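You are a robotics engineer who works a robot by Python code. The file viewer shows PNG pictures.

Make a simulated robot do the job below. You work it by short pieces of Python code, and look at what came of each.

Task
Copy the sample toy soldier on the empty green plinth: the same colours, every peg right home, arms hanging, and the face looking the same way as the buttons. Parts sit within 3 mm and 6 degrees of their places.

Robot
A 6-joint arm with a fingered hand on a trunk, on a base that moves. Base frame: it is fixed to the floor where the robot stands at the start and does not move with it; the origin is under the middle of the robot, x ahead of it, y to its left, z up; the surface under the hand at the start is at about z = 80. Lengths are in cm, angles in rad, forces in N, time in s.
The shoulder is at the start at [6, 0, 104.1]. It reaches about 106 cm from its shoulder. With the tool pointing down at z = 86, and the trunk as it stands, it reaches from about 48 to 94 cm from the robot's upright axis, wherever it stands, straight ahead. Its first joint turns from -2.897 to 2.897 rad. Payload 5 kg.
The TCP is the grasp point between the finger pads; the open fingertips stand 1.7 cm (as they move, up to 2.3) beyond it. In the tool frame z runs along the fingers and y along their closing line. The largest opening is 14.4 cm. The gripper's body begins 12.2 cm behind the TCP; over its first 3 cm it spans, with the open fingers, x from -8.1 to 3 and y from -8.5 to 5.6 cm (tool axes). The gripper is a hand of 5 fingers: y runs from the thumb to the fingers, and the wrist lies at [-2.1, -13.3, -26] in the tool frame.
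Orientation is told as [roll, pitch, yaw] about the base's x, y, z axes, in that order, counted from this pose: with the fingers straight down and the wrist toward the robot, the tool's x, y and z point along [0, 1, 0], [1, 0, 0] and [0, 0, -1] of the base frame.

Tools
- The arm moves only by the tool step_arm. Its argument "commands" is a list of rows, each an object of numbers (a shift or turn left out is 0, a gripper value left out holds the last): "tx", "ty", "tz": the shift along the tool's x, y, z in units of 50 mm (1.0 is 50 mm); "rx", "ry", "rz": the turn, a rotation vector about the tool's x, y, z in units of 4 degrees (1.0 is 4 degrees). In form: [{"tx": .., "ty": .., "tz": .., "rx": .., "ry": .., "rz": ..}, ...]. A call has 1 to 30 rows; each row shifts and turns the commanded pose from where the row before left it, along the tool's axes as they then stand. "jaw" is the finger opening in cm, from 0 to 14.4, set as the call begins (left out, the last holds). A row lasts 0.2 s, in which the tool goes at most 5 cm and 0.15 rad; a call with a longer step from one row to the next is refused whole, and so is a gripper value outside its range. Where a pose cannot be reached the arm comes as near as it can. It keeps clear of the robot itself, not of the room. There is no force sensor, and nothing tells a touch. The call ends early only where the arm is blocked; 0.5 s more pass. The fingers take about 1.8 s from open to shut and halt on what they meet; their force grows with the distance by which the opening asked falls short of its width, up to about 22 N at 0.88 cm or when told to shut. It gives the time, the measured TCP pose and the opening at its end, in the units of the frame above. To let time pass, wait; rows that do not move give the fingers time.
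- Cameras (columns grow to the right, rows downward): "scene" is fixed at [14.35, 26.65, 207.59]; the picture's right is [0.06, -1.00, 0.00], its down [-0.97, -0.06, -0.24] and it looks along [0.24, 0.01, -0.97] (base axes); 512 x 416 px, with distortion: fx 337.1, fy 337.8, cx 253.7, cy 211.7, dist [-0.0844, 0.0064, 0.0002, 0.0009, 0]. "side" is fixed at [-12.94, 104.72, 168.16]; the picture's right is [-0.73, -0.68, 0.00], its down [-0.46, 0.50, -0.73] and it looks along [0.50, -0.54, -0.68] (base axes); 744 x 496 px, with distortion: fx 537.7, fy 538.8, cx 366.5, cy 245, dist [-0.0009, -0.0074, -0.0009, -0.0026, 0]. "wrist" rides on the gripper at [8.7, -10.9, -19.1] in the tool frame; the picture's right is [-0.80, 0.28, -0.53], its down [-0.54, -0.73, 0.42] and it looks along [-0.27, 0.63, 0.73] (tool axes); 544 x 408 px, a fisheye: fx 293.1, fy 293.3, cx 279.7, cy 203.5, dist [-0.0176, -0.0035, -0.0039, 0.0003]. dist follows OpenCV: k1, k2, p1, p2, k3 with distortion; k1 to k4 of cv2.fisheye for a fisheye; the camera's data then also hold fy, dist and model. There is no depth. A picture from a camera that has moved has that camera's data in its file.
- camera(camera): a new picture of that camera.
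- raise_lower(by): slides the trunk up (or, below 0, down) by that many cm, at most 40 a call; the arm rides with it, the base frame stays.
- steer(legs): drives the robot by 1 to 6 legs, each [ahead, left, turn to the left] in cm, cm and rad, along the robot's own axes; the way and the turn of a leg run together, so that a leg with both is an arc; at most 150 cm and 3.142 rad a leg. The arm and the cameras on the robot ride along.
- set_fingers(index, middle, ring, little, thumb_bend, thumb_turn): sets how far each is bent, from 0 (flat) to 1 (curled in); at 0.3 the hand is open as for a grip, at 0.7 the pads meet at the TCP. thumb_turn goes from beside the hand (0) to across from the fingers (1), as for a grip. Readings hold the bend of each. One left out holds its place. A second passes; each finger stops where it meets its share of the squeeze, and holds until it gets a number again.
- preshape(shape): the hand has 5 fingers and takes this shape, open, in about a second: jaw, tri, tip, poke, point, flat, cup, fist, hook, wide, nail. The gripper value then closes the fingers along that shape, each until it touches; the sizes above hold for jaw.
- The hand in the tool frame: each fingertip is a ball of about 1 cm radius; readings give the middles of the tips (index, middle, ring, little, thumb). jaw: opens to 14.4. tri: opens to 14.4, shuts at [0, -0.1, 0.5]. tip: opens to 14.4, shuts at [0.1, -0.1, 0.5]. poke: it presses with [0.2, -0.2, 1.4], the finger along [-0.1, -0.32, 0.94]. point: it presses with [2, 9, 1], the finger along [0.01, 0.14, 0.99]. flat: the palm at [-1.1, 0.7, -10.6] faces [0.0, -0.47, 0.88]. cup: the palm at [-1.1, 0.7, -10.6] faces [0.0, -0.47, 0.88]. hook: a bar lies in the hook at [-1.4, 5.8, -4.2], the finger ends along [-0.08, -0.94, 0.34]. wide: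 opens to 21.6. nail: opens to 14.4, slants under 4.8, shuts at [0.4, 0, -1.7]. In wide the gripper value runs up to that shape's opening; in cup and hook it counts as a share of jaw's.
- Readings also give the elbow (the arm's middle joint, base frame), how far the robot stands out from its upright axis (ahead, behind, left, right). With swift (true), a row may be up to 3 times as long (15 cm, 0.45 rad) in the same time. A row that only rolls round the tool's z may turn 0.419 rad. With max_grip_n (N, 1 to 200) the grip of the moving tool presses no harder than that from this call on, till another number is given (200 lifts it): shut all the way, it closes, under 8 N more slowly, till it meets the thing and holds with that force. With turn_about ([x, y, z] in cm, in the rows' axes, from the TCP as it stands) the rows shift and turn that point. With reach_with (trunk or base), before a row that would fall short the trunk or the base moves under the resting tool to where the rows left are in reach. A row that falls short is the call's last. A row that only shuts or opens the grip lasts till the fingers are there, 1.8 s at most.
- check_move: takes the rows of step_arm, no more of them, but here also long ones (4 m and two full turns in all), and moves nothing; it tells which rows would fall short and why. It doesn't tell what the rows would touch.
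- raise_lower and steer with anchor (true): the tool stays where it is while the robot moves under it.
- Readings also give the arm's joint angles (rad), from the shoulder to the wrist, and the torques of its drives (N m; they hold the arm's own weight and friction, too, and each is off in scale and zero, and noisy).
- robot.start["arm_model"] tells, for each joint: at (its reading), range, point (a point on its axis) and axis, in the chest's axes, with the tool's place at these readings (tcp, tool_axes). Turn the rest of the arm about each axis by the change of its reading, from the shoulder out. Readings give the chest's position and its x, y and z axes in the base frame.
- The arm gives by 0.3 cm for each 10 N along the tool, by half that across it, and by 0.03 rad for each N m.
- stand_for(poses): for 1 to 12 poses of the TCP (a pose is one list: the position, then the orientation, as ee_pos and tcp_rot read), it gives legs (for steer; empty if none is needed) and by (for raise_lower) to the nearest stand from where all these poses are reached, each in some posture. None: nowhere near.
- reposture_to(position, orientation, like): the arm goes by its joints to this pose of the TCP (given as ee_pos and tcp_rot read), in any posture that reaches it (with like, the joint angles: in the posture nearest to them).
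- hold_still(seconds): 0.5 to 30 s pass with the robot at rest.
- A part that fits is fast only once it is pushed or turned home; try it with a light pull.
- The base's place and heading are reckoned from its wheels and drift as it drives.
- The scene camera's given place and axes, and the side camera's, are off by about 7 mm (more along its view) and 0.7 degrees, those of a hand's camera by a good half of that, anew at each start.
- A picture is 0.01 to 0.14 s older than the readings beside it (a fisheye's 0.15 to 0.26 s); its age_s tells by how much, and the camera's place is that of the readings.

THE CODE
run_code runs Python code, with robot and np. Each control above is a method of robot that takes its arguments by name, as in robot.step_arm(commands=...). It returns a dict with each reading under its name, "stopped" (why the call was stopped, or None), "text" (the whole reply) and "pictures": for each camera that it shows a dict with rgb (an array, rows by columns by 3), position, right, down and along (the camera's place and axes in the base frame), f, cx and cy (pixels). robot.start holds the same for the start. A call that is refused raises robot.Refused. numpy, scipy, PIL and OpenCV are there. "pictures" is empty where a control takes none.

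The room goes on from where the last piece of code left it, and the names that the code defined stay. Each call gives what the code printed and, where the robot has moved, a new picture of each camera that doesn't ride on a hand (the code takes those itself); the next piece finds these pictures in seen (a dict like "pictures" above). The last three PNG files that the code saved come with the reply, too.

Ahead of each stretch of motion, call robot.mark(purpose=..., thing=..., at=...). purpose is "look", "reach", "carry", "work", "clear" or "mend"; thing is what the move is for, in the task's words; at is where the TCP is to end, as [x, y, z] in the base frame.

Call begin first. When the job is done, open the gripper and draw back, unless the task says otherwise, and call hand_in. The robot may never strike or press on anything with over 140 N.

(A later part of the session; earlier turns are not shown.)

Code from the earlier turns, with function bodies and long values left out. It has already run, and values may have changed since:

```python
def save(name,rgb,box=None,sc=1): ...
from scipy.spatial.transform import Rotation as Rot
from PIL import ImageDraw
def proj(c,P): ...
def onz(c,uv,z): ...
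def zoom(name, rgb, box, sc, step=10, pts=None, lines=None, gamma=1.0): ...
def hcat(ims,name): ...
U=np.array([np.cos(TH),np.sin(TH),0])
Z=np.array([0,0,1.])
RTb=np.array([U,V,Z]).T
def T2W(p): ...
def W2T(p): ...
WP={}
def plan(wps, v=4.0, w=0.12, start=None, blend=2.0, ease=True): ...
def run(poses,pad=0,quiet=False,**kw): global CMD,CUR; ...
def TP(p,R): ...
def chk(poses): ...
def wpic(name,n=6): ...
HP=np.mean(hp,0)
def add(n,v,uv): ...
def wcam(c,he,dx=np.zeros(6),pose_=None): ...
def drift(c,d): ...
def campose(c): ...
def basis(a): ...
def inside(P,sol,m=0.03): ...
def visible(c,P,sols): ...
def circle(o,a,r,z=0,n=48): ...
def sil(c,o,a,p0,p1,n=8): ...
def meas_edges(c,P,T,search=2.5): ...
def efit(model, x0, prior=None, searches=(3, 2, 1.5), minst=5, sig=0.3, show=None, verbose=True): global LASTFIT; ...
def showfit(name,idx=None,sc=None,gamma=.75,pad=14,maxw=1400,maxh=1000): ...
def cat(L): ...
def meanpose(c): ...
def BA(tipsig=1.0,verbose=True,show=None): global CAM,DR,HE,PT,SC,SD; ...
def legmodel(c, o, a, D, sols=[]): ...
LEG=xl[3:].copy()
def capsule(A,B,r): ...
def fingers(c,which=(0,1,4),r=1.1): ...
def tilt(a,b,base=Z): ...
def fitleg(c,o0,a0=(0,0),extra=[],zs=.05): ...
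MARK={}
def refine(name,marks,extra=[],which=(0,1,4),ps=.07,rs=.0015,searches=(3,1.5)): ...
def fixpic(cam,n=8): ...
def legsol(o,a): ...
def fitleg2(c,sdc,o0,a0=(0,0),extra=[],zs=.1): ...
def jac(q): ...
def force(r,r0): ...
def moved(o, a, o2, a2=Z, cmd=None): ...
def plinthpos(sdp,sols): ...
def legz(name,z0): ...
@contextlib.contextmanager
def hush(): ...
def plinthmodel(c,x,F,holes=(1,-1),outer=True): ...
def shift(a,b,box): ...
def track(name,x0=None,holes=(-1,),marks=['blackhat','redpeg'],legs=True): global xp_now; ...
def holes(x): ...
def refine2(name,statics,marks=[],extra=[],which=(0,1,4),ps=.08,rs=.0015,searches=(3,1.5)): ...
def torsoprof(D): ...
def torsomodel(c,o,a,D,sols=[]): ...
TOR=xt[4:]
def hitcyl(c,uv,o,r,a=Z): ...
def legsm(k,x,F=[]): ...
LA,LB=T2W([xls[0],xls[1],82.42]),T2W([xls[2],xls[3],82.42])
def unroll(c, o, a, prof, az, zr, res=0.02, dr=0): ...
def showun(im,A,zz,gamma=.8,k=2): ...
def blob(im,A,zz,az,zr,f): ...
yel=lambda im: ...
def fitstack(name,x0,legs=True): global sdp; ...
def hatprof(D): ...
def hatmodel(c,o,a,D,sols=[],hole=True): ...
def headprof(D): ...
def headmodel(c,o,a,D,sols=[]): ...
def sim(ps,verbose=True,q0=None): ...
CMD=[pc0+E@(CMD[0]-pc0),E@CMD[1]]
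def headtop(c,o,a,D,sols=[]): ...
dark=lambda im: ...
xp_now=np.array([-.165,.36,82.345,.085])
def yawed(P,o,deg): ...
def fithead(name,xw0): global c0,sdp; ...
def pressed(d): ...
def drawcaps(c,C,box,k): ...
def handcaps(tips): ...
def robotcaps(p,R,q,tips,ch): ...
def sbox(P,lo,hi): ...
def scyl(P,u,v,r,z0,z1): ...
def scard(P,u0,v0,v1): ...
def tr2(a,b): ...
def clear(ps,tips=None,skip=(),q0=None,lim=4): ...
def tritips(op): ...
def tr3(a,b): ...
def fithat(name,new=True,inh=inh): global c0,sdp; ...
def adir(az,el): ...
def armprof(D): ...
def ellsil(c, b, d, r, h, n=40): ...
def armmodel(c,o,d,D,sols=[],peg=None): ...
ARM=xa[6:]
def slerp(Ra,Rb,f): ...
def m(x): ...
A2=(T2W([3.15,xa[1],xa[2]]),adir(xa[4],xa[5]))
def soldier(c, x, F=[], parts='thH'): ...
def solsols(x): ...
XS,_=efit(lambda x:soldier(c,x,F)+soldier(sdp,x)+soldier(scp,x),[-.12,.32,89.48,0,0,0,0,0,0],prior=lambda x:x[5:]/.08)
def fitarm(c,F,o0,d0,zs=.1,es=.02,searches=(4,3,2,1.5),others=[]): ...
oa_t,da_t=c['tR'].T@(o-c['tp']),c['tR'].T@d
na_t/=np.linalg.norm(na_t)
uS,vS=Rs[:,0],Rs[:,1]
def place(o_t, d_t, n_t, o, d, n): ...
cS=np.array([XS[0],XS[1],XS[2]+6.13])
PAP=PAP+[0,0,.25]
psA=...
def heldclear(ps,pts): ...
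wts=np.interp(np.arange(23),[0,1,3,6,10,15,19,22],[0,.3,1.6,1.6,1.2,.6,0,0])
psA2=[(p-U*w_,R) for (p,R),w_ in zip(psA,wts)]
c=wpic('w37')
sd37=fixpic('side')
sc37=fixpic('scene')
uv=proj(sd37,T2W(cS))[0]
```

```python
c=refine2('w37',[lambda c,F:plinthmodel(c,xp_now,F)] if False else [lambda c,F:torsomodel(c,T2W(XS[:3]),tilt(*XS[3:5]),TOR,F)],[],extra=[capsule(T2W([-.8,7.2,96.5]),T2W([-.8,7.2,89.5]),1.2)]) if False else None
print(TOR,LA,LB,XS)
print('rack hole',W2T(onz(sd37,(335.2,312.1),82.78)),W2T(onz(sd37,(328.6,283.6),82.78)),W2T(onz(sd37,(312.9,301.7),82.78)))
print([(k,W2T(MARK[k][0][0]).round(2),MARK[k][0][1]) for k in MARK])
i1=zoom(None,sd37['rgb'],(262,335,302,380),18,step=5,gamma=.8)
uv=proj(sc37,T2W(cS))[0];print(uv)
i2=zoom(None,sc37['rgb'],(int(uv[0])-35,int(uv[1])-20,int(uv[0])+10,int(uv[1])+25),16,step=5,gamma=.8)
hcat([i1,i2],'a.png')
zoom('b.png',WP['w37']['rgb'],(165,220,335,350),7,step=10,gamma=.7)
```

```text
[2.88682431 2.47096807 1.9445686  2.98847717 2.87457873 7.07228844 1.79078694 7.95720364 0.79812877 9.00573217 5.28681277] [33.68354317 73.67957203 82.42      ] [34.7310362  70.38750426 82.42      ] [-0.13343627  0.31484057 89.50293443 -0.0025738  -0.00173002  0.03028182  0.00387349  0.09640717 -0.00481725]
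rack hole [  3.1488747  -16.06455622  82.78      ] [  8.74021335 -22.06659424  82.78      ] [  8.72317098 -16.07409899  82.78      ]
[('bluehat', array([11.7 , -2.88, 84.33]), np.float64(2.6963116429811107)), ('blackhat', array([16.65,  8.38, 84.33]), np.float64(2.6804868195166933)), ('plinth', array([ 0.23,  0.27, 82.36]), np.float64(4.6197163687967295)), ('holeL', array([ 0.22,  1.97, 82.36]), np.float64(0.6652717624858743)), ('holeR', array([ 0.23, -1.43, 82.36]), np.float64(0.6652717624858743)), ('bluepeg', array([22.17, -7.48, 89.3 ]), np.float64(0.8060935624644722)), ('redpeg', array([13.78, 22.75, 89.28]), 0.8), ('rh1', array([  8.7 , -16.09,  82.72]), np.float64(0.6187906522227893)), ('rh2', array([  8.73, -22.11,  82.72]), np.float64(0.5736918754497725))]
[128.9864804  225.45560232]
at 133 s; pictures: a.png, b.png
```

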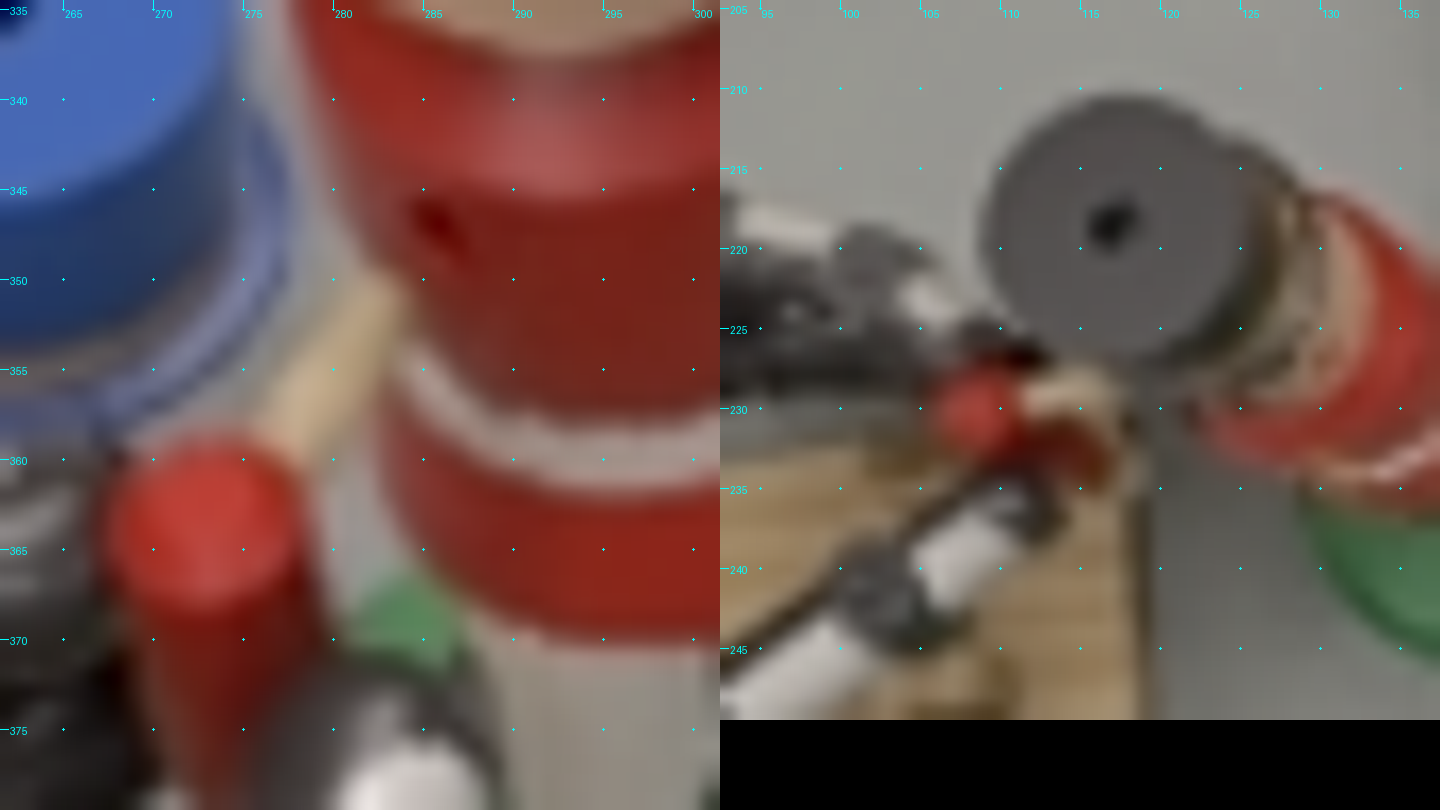

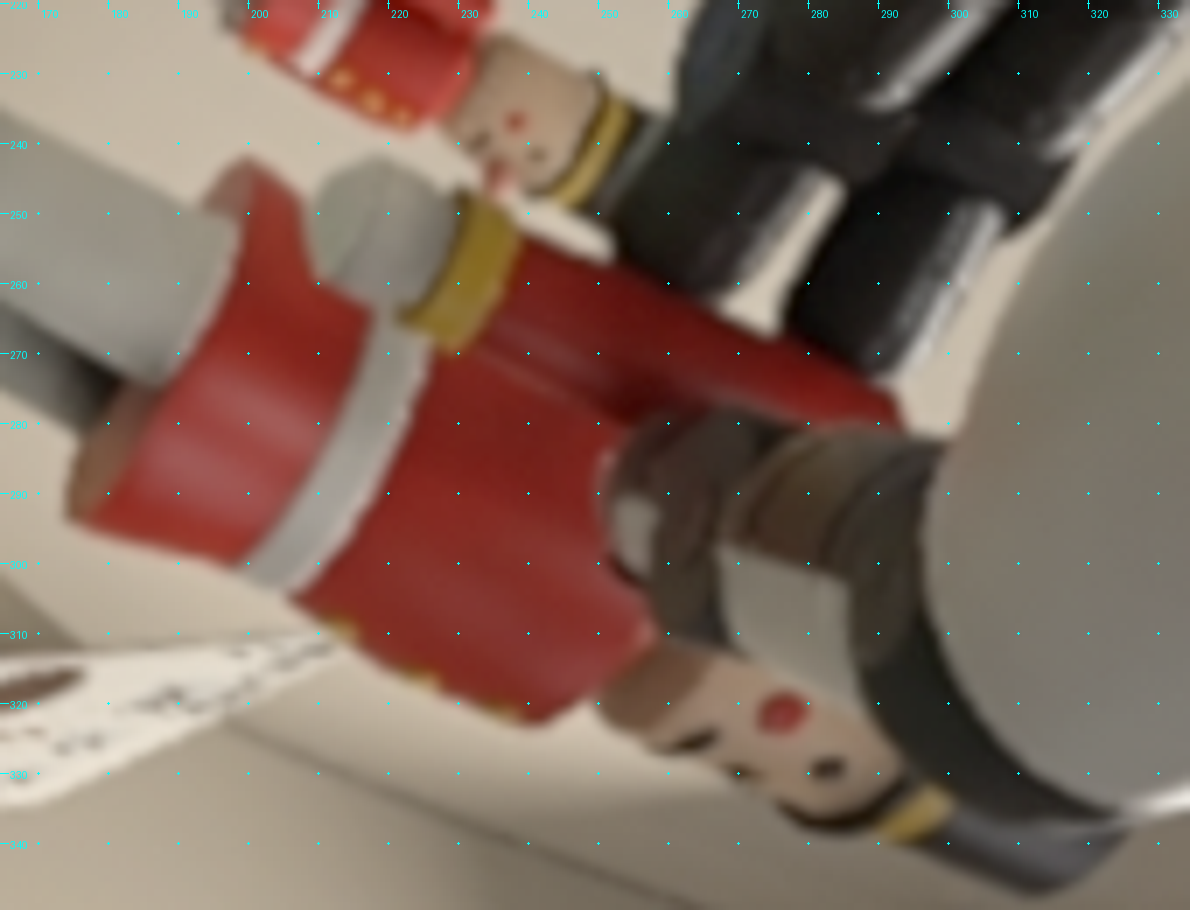

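```python
def imoff(c,d):
    k=dict(c);k['cx']=c['cx']+d[0];k['cy']=c['cy']+d[1];return k
def holering(az,z=95.63,r=.45,R=2.875,x=None):
    x=XS if x is None else x
    t=np.arange(32)*2*np.pi/32;a=np.radians(az);e=np.array([np.cos(a),np.sin(a),0]);f=np.array([-np.sin(a),np.cos(a),0]);s=r*np.cos(t)
    P=np.r_[x[:2],z]+np.sqrt(R*R-s*s)[:,None]*e+s[:,None]*f+(r*np.sin(t))[:,None]*Z
    return np.array([T2W(p) for p in P])
def pegmodel(c,o,n,L,r,sols=[],s0=1.0):
    return (c,*cat([sil(c,o,n,(r,s0),(r,L-.15),10),circle(o,n,r*.9,L,n=20)]),[(o,n,[(r*.97,0),(r*.97,L-.1),(r*.87,L)])]+sols)
c0=WP['w37'];meanpose(c0);cw=wcam(c0,HE);F=fingers(cw)
p_,R_=c0['pose'];o0=p_+R_@oa_t;d0=R_@da_t;n0=R_@na_t
print('prior o',W2T(o0).round(2),RTb.T@d0,RTb.T@n0)
FS=F+[capsule(o0-d0*.5,o0+d0*6,1.0),capsule(o0,o0+n0*2.8,.5)]
# soldier-based image offsets of the fixed cameras
offs={}
for nm,cam in(('sd',sd37),('sc',sc37)):
    x,s=efit(lambda x:soldier(imoff(cam,x),XS,FS),np.zeros(2),searches=(2,1.5));offs[nm]=x
sdo=imoff(sd37,offs['sd']);sco=imoff(sc37,offs['sc'])
cw=refine2('w37',[lambda c,F:soldier(c,XS,F,'t')[0],lambda c,F:plinthmodel(c,xp_now,F,holes=()),lambda c,F:legmodel(c,LA,Z,LEG,F+solsols(XS)[:1]) if 'LEG' in globals() else soldier(c,XS,F,'h')[0]],[],extra=FS[-2:]+[capsule(T2W([-3.5,14,82]),T2W([-3.5,14,83.5]),2.2)])
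showfit('a.png')
def ov(c,box,k,o,d,n,L=2.9,r=.38,az=95.6):
    A=armmodel(c,o,d,ARM);P=pegmodel(c,o,n,L,r)
    im=zoom(None,c['rgb'],box,k,step=5,gamma=.8);dr=ImageDraw.Draw(im)
    for pts,col in((A[1][visible(c,A[1],A[3])],'lime'),(P[1][visible(c,P[1],P[3]+A[3])],'magenta'),(holering(az),'yellow')):
        for u,v in proj(c,pts):
            X=(u-box[0]+.5)*k;Y=(v-box[1]+.5)*k;dr.ellipse([X-1.5,Y-1.5,X+1.5,Y+1.5],fill=col)
    return im
hcat([ov(sdo,(262,335,302,380),18,o0,d0,n0),ov(sco,(95,212,135,250),18,o0,d0,n0)],'b.png')
```

```text
prior o [-0.85  7.31 95.51] [ 0.00008808  0.00174942 -0.99999847] [ 0.09532738 -0.99544447 -0.00173306]
n 372 med|r| px 0.16 x [-0.097 -0.089] sd [0.057 0.059]
n 364 med|r| px 0.26 x [-0.137 -0.067] sd [0.073 0.07 ]
n 276 med|r| px 0.28 x [-0.001 -0.156  0.21  -0.    -0.    -0.   ] sd [0.028 0.035 0.011 0.001 0.001 0.001]
w37 TCP T [-0.795  7.924 94.375] -cmd [-0.07 -0.12 -0.16]
at 133 s; pictures: a.png, b.png
```

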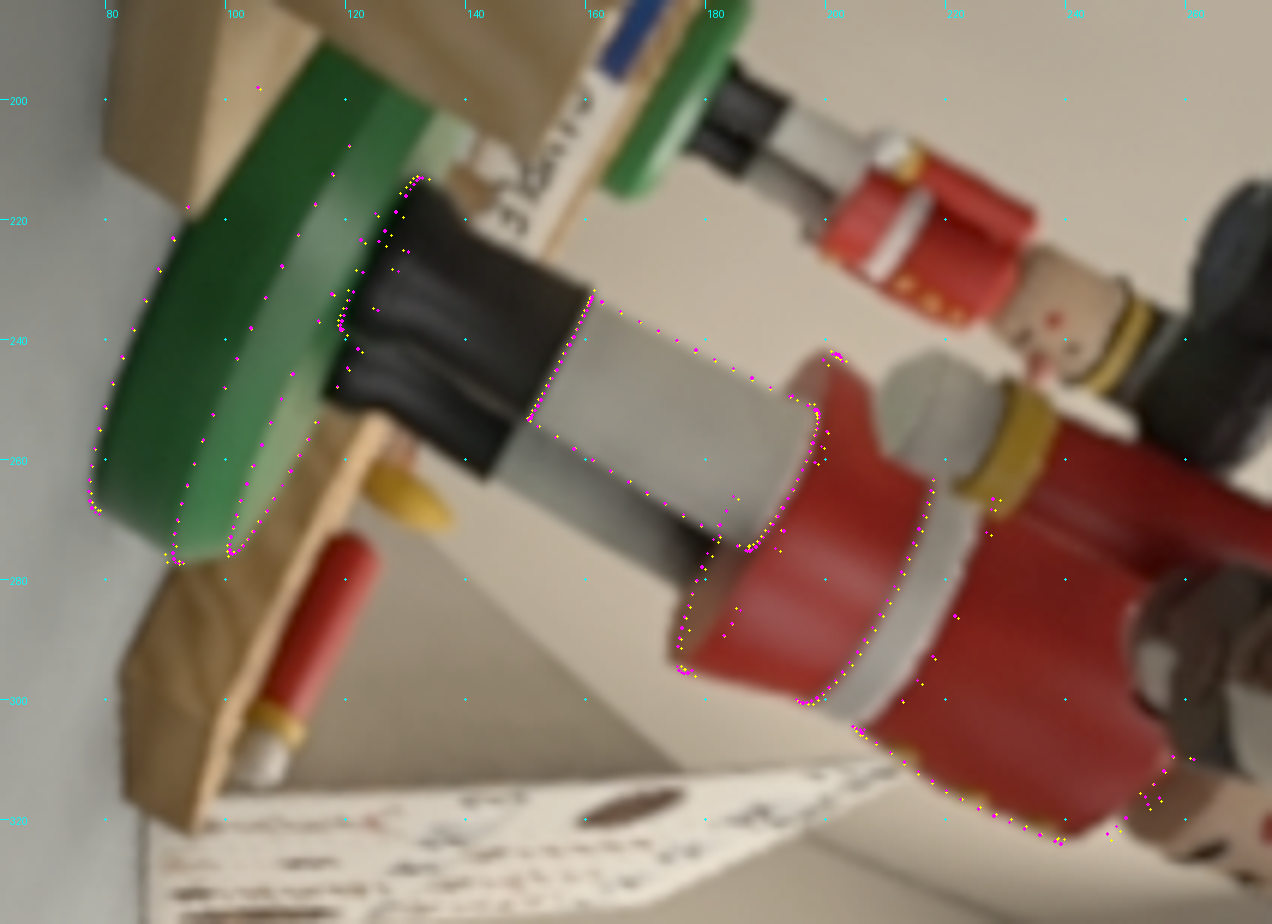

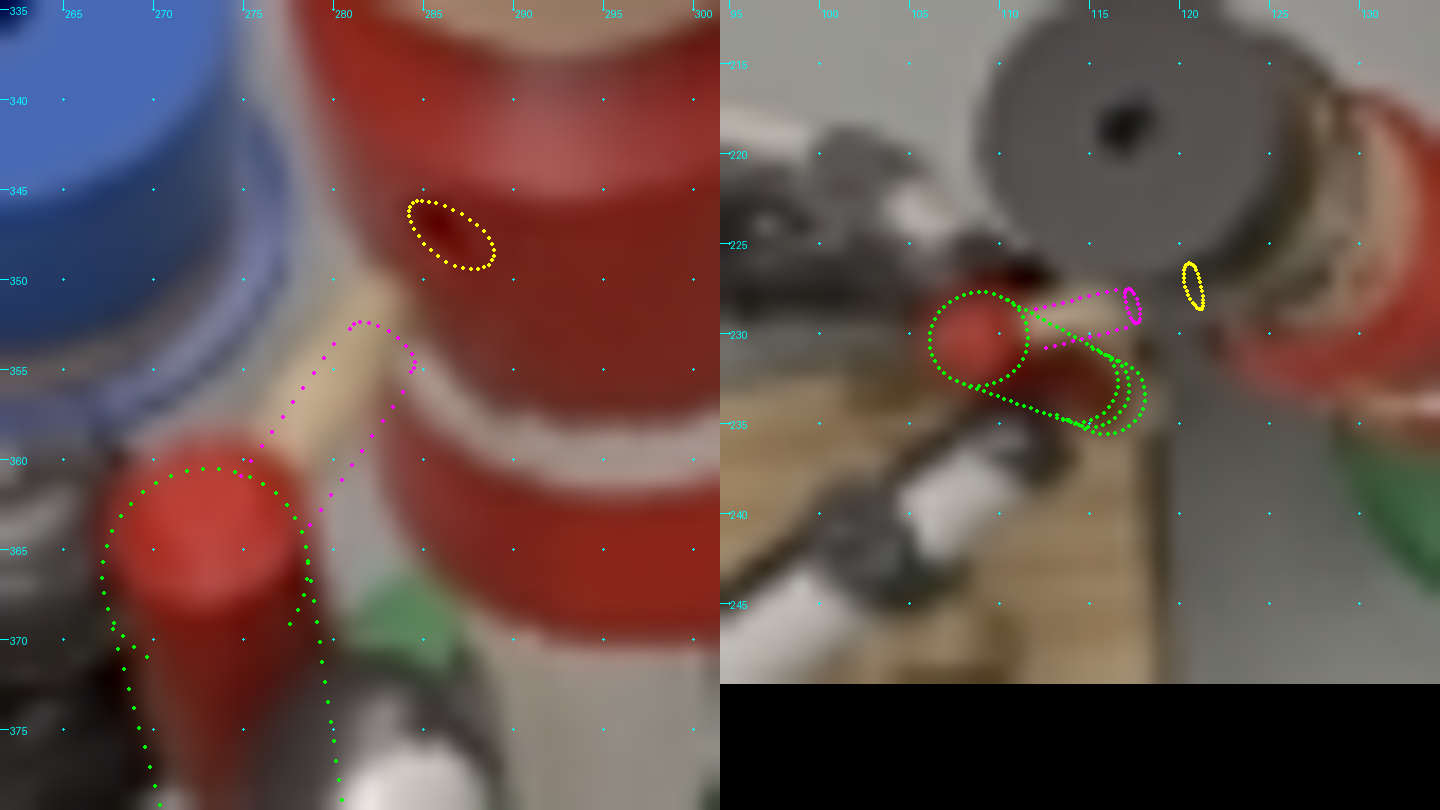

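```python
def armpose(x,o0,d0,n0):
    R=Rot.from_rotvec(x[3:6]).as_matrix();return o0+x[:3],R@d0,R@n0
p_,R_=cw['tp'],cw['tR'];o0=p_+R_@oa_t;d0=R_@da_t;n0=R_@na_t
F=fingers(cw)
def mA(x):
    o,d,n=armpose(x,o0,d0,n0);asol=(o,d,[(r*.97,z) for r,z in armprof([*ARM[:6],ARM[3],ARM[7],ARM[8]])]);L=[]
    for k in(sdo,sco,cw):
        S=F+(solsols(XS) if k is not cw else [])
        L.append(armmodel(k,o,d,ARM,S))
        if k is not cw: L.append(pegmodel(k,o,n,x[6],x[7],S+[asol]))
    return L
x0=np.r_[np.zeros(6),2.9,.38]
xA,sA=efit(mA,x0,prior=lambda x:np.r_[x[:3]/.15,x[3:6]/.05,(x[6]-2.9)/.3,(x[7]-.38)/.05],searches=(2.5,2,1.5,1.2),minst=4)
o,d,n=armpose(xA,o0,d0,n0);print('o',W2T(o).round(3),'d',(RTb.T@d).round(3),'n',(RTb.T@n).round(3),'tip',W2T(o+n*xA[6]).round(3))
print('tool',(R_.T@(o-p_)).round(3),(R_.T@d).round(3),(R_.T@n).round(3))
showfit('a.png',pad=6)
sdh=fixpic('side',24)
g=sdh['rgb'].astype(float)[338:357,277:297]
im=np.clip((g[...,0]-60)/(150-60),0,1)*255
i1=zoom(None,np.pad(np.stack([im]*3,-1),((338,0),(277,0),(0,0))).astype(np.uint8),(277,338,297,357),30,step=5,lines=[proj(sdo,holering(95.6))])
im=np.clip((g[...,1]-0)/(60),0,1)*255
i2=zoom(None,np.pad(np.stack([im]*3,-1),((338,0),(277,0),(0,0))).astype(np.uint8),(277,338,297,357),30,step=5,lines=[proj(sdo,holering(95.6))])
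hcat([i1,i2],'b.png')
```

```text
n 273 med|r| px 0.23 x [ 0.08  -0.045 -0.005  0.019  0.067  0.039  3.079  0.413] sd [0.035 0.027 0.027 0.01  0.011 0.022 0.074 0.029]
o [-0.815  7.094 95.719] d [-0.061  0.034 -0.998] n [ 0.132 -0.99  -0.042] tip [-0.408  4.045 95.591]
tool [-1.334 -0.038  0.845] [ 0.99  -0.125 -0.06 ] [ 0.06  -0.004  0.998]
at 133 s; pictures: a.png, b.png
```

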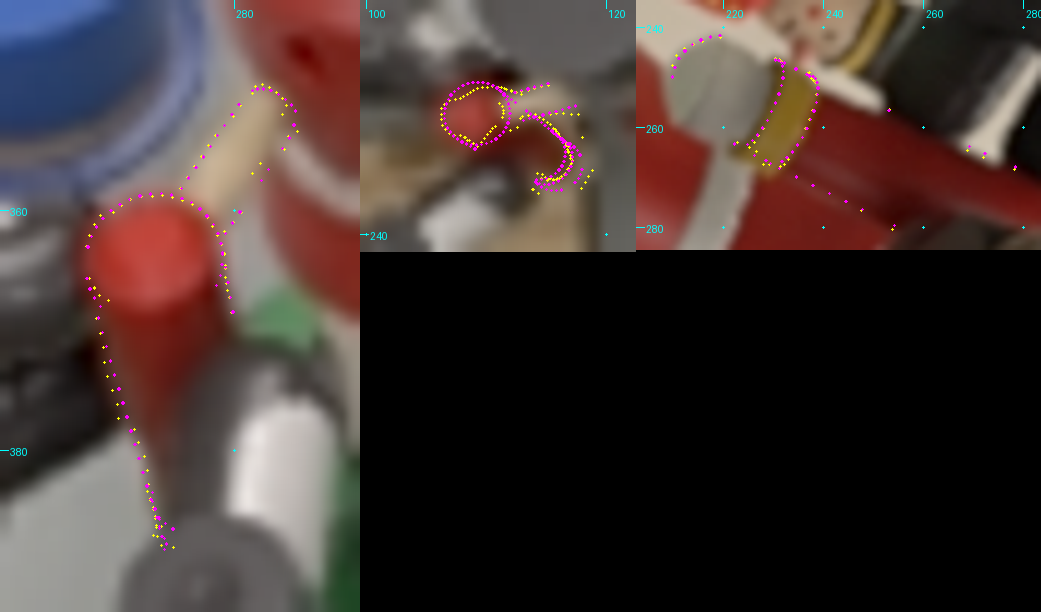

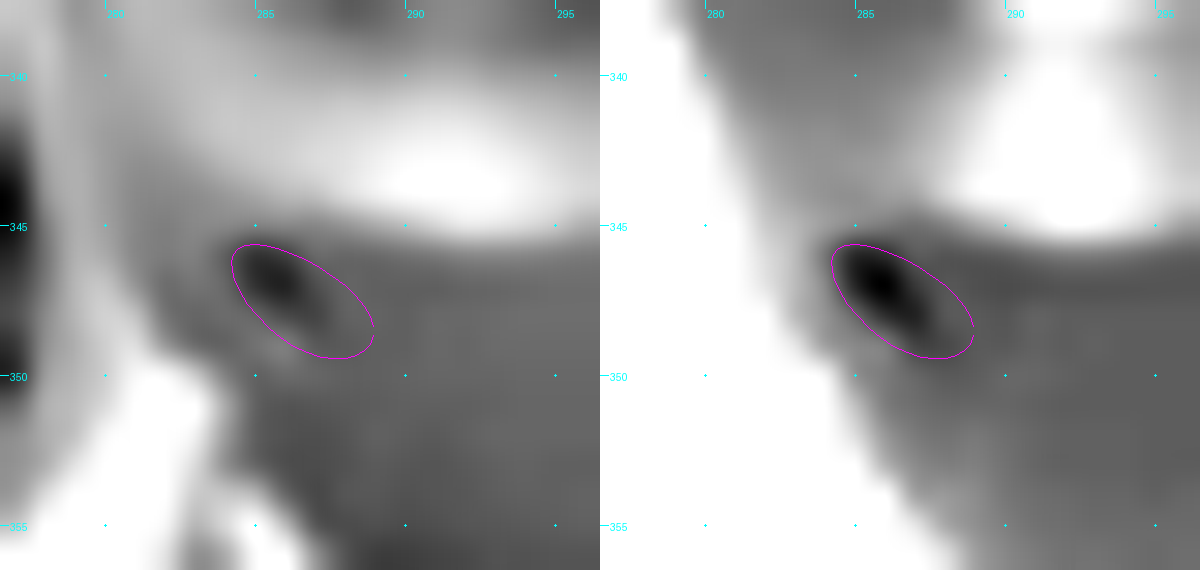

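```python
box=(200,230,305,295)
def ovl(c,box,k,items,gamma=.7):
    im=zoom(None,c['rgb'],box,k,step=10,gamma=gamma);dr=ImageDraw.Draw(im)
    for pts,col in items:
        for u,v in proj(c,pts):
            X=(u-box[0]+.5)*k;Y=(v-box[1]+.5)*k;dr.ellipse([X-1.5,Y-1.5,X+1.5,Y+1.5],fill=col)
    return im
def armpts(c,o,d):
    A=armmodel(c,o,d,ARM);return A[1][visible(c,A[1],A[3])]
c36=CAM['w36']
i1=ovl(c36,box,12,[(armpts(c36,c36['tp']+c36['tR']@oa_t,c36['tR']@da_t),'cyan')]);i1.save('a.png')
i2=ovl(cw,box,12,[(armpts(cw,o0,d0),'cyan'),(armpts(cw,o,d),'lime')]);i2.save('b.png')
```

```text
at 133 s; pictures: a.png, b.png
```

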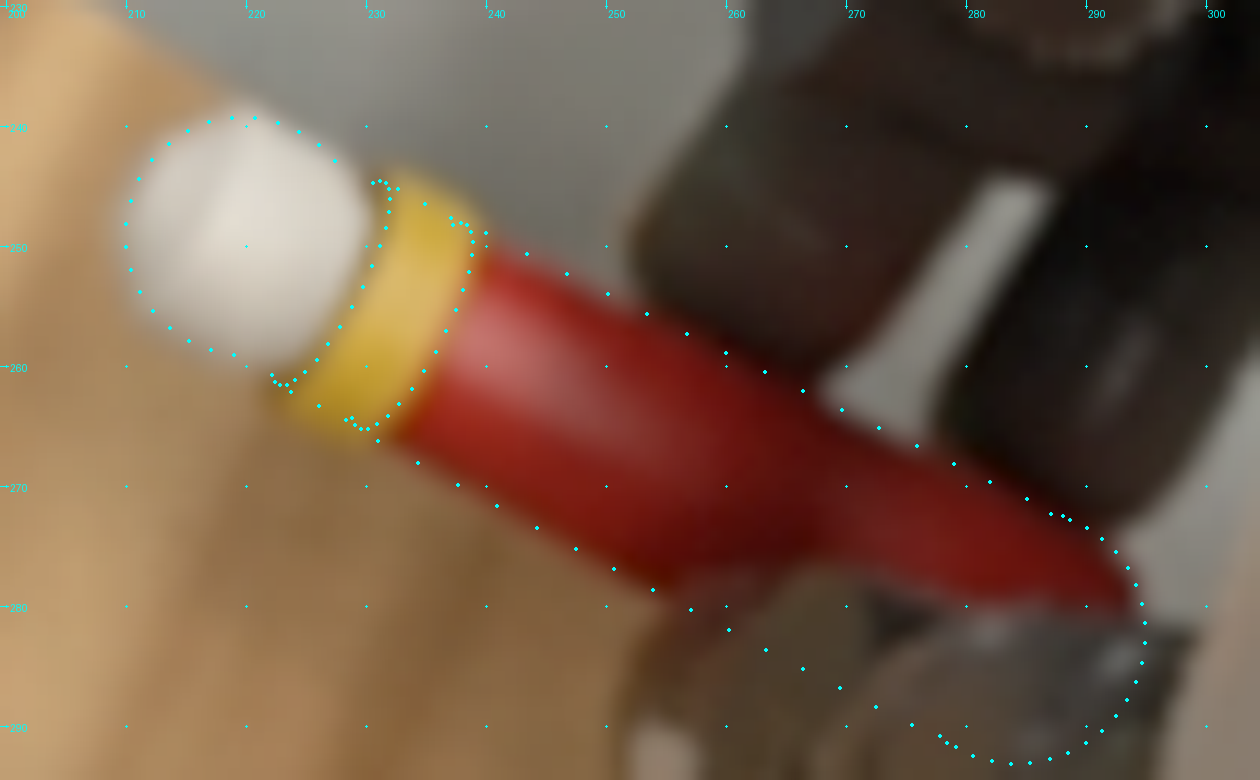

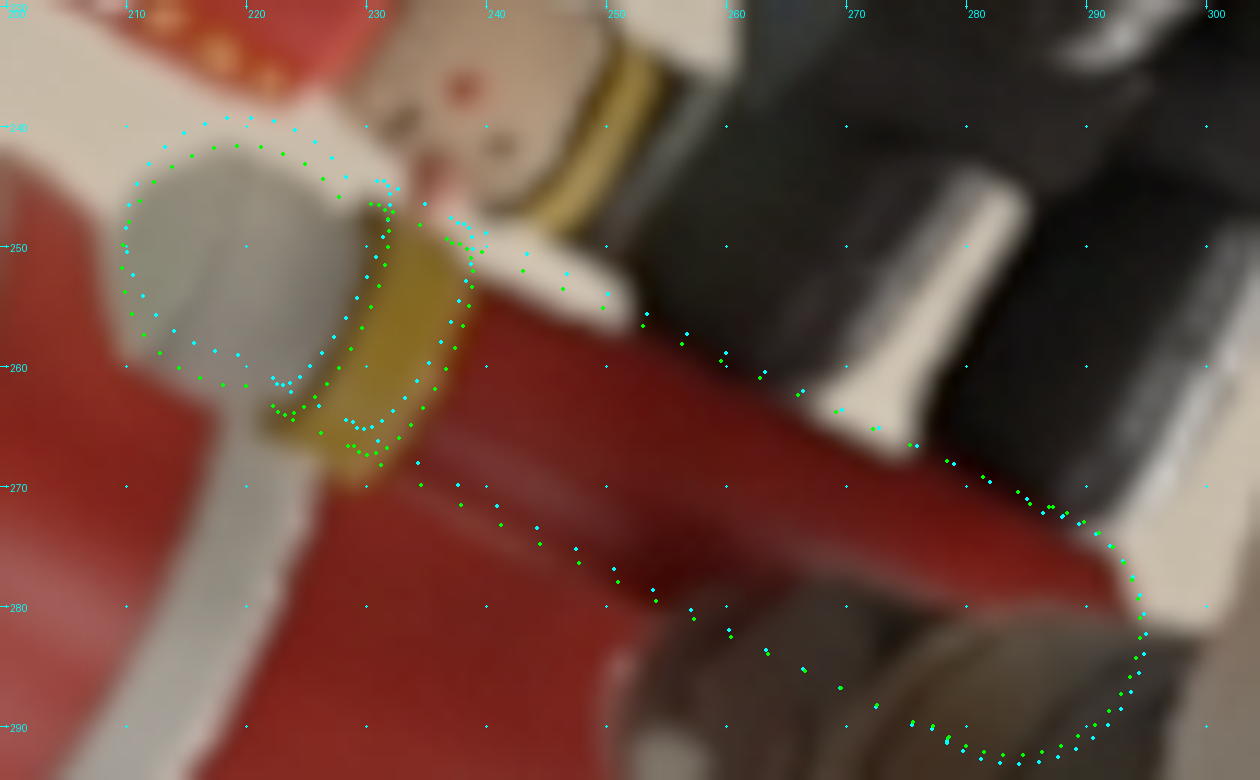

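```python
print(A2 if 'A2' in globals() else None)
ims=[]
for nm in['w33','w34','w35','w36']:
    c=CAM[nm];P=np.array([T2W([u,v,83.67]) for u in(-4.5,5.5) for v in(-23.5,-14.5)]);uv=proj(c,P)
    box=(int(uv[:,0].min()),int(uv[:,1].min()),int(uv[:,0].max()),int(uv[:,1].max()));print(nm,W2T(c['position']).round(1),box)
    try: ims.append(zoom(None,c['rgb'],box,int(650/max(box[2]-box[0],box[3]-box[1])),step=20,gamma=.8))
    except Exception as e: print(e)
hcat(ims[:2],'a.png');hcat(ims[2:],'b.png')
```

```text
(array([42.24997646, 51.32430983, 83.67244728]), array([-0.97504551, -0.22186945,  0.00775851]))
w33 [-13.6   0.6 124.1] (214, 377, 292, 453)
w34 [ -7.2 -27.1 106.9] (151, 237, 283, 374)
w35 [ -7.  -27.1 103.1] (158, 216, 306, 373)
w36 [ -7.1 -27.2 105.5] (151, 228, 290, 373)
at 133 s; pictures: a.png, b.png
```

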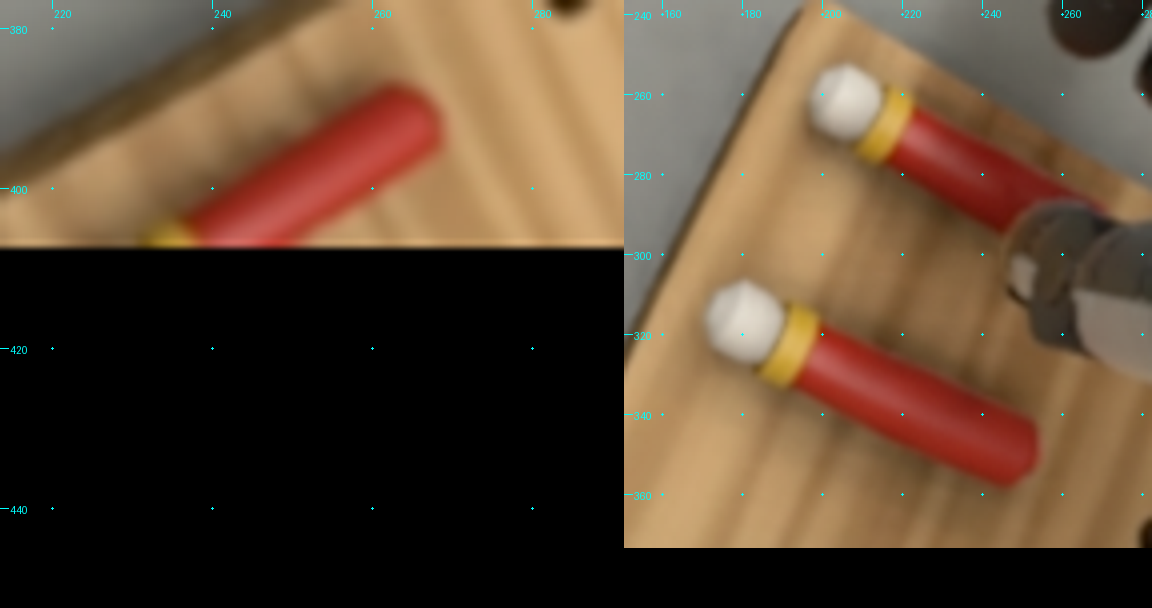

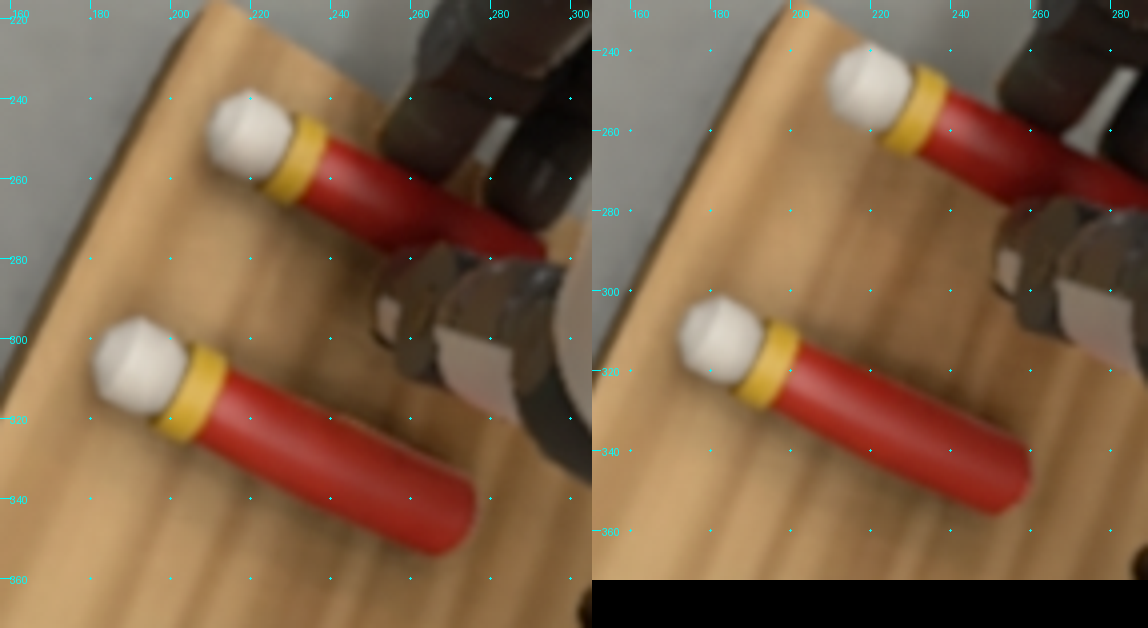

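```python
def aprof(D):
    z0,ra,za,r0,z1,r1,zc0,rc,zc1,rh0,rb,zb,rh1,zh1,ze=D
    return [(0.02,z0),(ra,za),(r0,z1),(r1,zc0-.001),(rc,zc0),(rc,zc1),(rh0,zc1+.001),(rb,zb),(rh1,zh1),(0.02,ze)]
def shrink(pr,e=.035):
    z0,z1=pr[0][1],pr[-1][1]
    return [(max(r-e,.001),z0+e+(z-z0)*(z1-z0-2*e)/(z1-z0)) for r,z in pr]
def onsil(c,P,so):
    d=np.asarray(c['position'])-P;d/=np.linalg.norm(d,axis=1,keepdims=True);t=np.arange(-8,8,.04)
    return ~inside(P[:,None]+d[:,None]*t[None,:,None],so).any(1)
def silok(c,o,a,p0,p1):
    (r0,z0),(r1,z1)=p0,p1;d=np.asarray(c['position'])-o;dz=d@a;D=np.linalg.norm(d-dz*a);return abs((r0+(r1-r0)/(z1-z0)*(dz-z0))/D)<.999
def lathe(c,o,d,pr,segs,rings,colr,sols):
    L=[];kind=[]
    for i,n in segs: L.append(sil(c,o,d,pr[i],pr[i+1],n));kind+=[0]*(2*n)
    for i,n in rings: L.append(circle(o,d,pr[i][0],pr[i][1],n=n));kind+=[0]*n
    for i,n in colr: L.append(circle(o,d,pr[i][0],pr[i][1],n=n));kind+=[1]*n
    P,T=cat(L);kind=np.array(kind);so=(o,d,shrink(pr))
    return (c,P,T,[so]+sols,lambda uv:(kind==1)|onsil(c,P,so))
def arm2model(c,o,d,D,sols=[]):
    return lathe(c,o,d,aprof(D),[(1,3),(2,18),(4,3),(6,3),(7,3),(8,3)],[(1,28),(2,32),(7,32),(8,24)],[(4,32),(5,32)],sols)
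D0=np.array([-1.15,.6,-1.0,.92,-.6,.72,4.6,.82,5.2,.5,.84,5.75,.55,6.4,6.7])
VW=[CAM[k] for k in('w34','w35','w36')]
def m2(x):
    o=T2W([3.15,-21.63+x[0],83.67+x[1]]);d=RTb@np.array([-1,x[2],x[3]]);d/=np.linalg.norm(d);L=[]
    for i,k in enumerate(VW): L.append(arm2model(imoff(k,x[19+2*i:21+2*i]),o,d,x[4:19],[]))
    L.append(arm2model(imoff(sd37,x[25:27]),o,d,x[4:19],[]));L.append(arm2model(imoff(sc37,x[27:29]),o,d,x[4:19],[]))
    return L
x2,s2=efit(m2,np.r_[0,0,0,0,D0,np.zeros(10)],prior=lambda x:np.r_[x[:2]/.1,x[2:4]/.02,(x[4:19]-D0)/.2,x[19:25]/.15,x[25:]/.07],searches=(2.5,1.5,1.2))
showfit('a.png',idx=[1],pad=5);showfit('b.png',idx=[3,4],pad=5)
AD=x2[4:19];print(np.round(aprof(AD),2))
```

```text
n 804 med|r| px 0.20 x [-0.005  0.019 -0.007  0.016 -1.15   0.711 -0.871  0.902 -0.701  0.764  4.639  0.838  5.226  0.607  0.773  5.86   0.462  6.496  6.603  0.03   0.073 -0.035 -0.054 -0.082  0.007 -0.408  0.02  -0.059
 -0.291] sd [0.02  0.053 0.003 0.008 0.4   0.035 0.045 0.017 0.038 0.017 0.025 0.009 0.023 0.025 0.014 0.027 0.022 0.022 0.027 0.19  0.191 0.211 0.215 0.201 0.195 0.163 0.138 0.102 0.118]
[[ 0.02 -1.15]
 [ 0.71 -0.87]
 [ 0.9  -0.7 ]
 [ 0.76  4.64]
 [ 0.84  4.64]
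 [ 0.84  5.23]
 [ 0.61  5.23]
 [ 0.77  5.86]
 [ 0.46  6.5 ]
 [ 0.02  6.6 ]]
at 133 s; pictures: a.png, b.png
```

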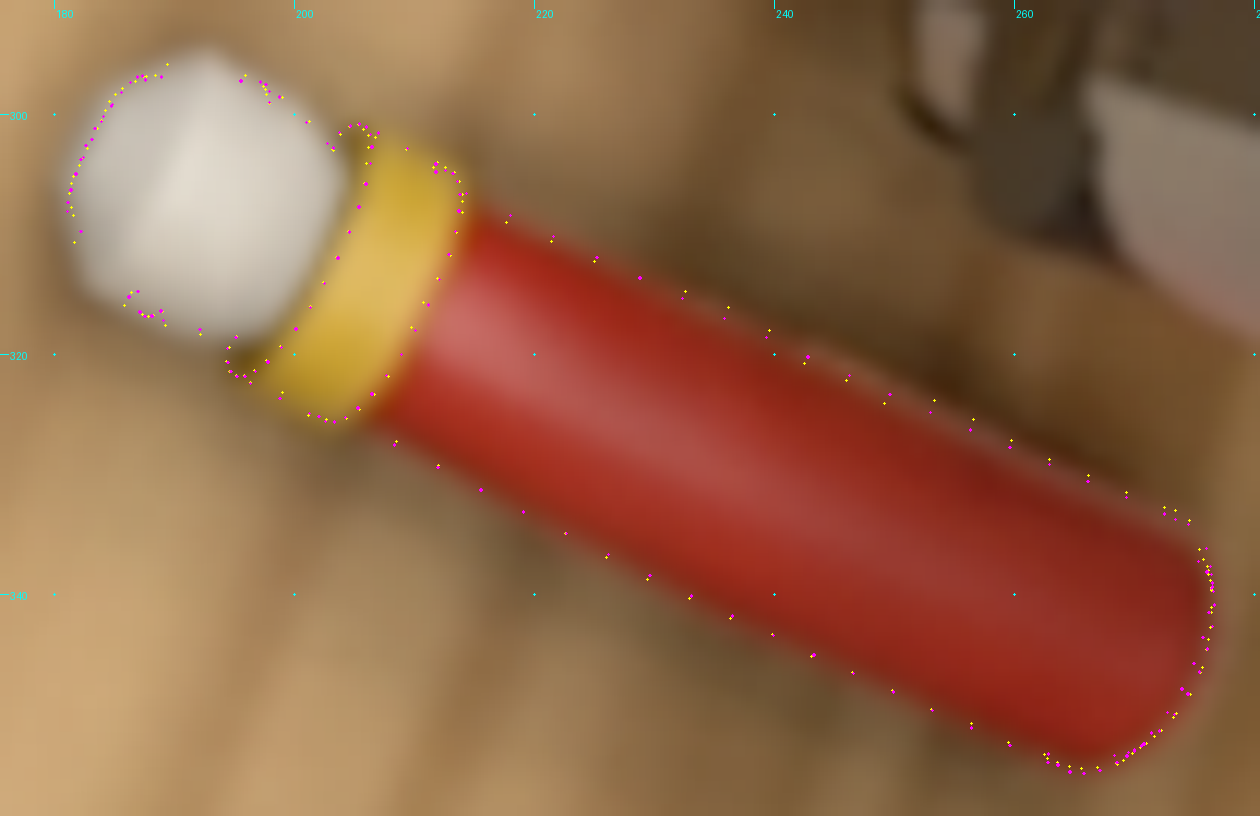

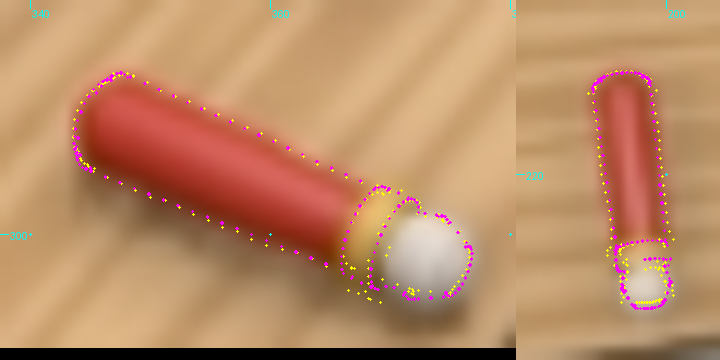

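```python
AD[0]=-.93;AD[11]=5.95;AD[10]=.8
def pegprof(L,r,ch=.15): return [(r,0),(r,L-ch),(r-ch*.7,L),(.02,L+.001)]
def peg2model(c,o,n,L,r,sols=[]):
    pr=[(r,.95)]+pegprof(L,r)[1:];return lathe(c,o,n,pr,[(0,12)],[(1,20),(2,20)],[],sols)
def fitheld(cw,fixed,o0,d0,n0,XSx,LR=None,pos=.15,rot=.06,verbose=True,searches=(2.5,1.5,1.2),F=None):
    F=fingers(cw,r=1.0) if F is None else F;SS=solsols(XSx)
    def m(x):
        o,d,n=armpose(x,o0,d0,n0);asol=(o,d,shrink(aprof(AD)));L=[];Lr=x[6:8] if LR is None else LR
        for k in fixed:
            L.append(arm2model(k,o,d,AD,F+SS));L.append(peg2model(k,o,n,*Lr,F+SS+[asol]))
        L.append(arm2model(cw,o,d,AD,F));return L
    x0=np.r_[np.zeros(6),3.1,.4] if LR is None else np.zeros(6)
    x,s=efit(m,x0,prior=lambda x:np.r_[x[:3]/pos,x[3:6]/rot,((x[6:]-x0[6:])/np.array([.3,.05]) if LR is None else [])],searches=searches,minst=4,verbose=verbose)
    o,d,n=armpose(x,o0,d0,n0);Lr=x[6:8] if LR is None else LR;R_=cw['tR']
    print('o',W2T(o).round(3),'d',(RTb.T@d).round(3),'n',(RTb.T@n).round(3),'tip',W2T(o+n*Lr[0]).round(3),'\n  tool',(R_.T@(o-cw['tp'])).round(3),(R_.T@d).round(3),(R_.T@n).round(3))
    return o,d,n,Lr
oh,dh,nh,LR=fitheld(cw,[sdo,sco],o,d,n,XS)
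showfit('a.png',idx=[0,1],pad=5,sc=18);showfit('b.png',idx=[2],pad=8)
print('hole',(cS+vS*2.875).round(3))
```

```text
n 345 med|r| px 0.28 x [-0.021 -0.027 -0.071  0.02   0.027  0.091  3.322  0.333] sd [0.029 0.025 0.024 0.009 0.009 0.016 0.063 0.03 ]
o [-0.842  7.072 95.649] d [-0.087  0.052 -0.995] n [ 0.22  -0.973 -0.07 ] tip [-0.11   3.84  95.415] 
  tool [-1.266 -0.072  0.862] [ 0.986 -0.148 -0.082] [0.095 0.083 0.992]
hole [-0.414  3.176 95.633]
at 133 s; pictures: a.png, b.png
```

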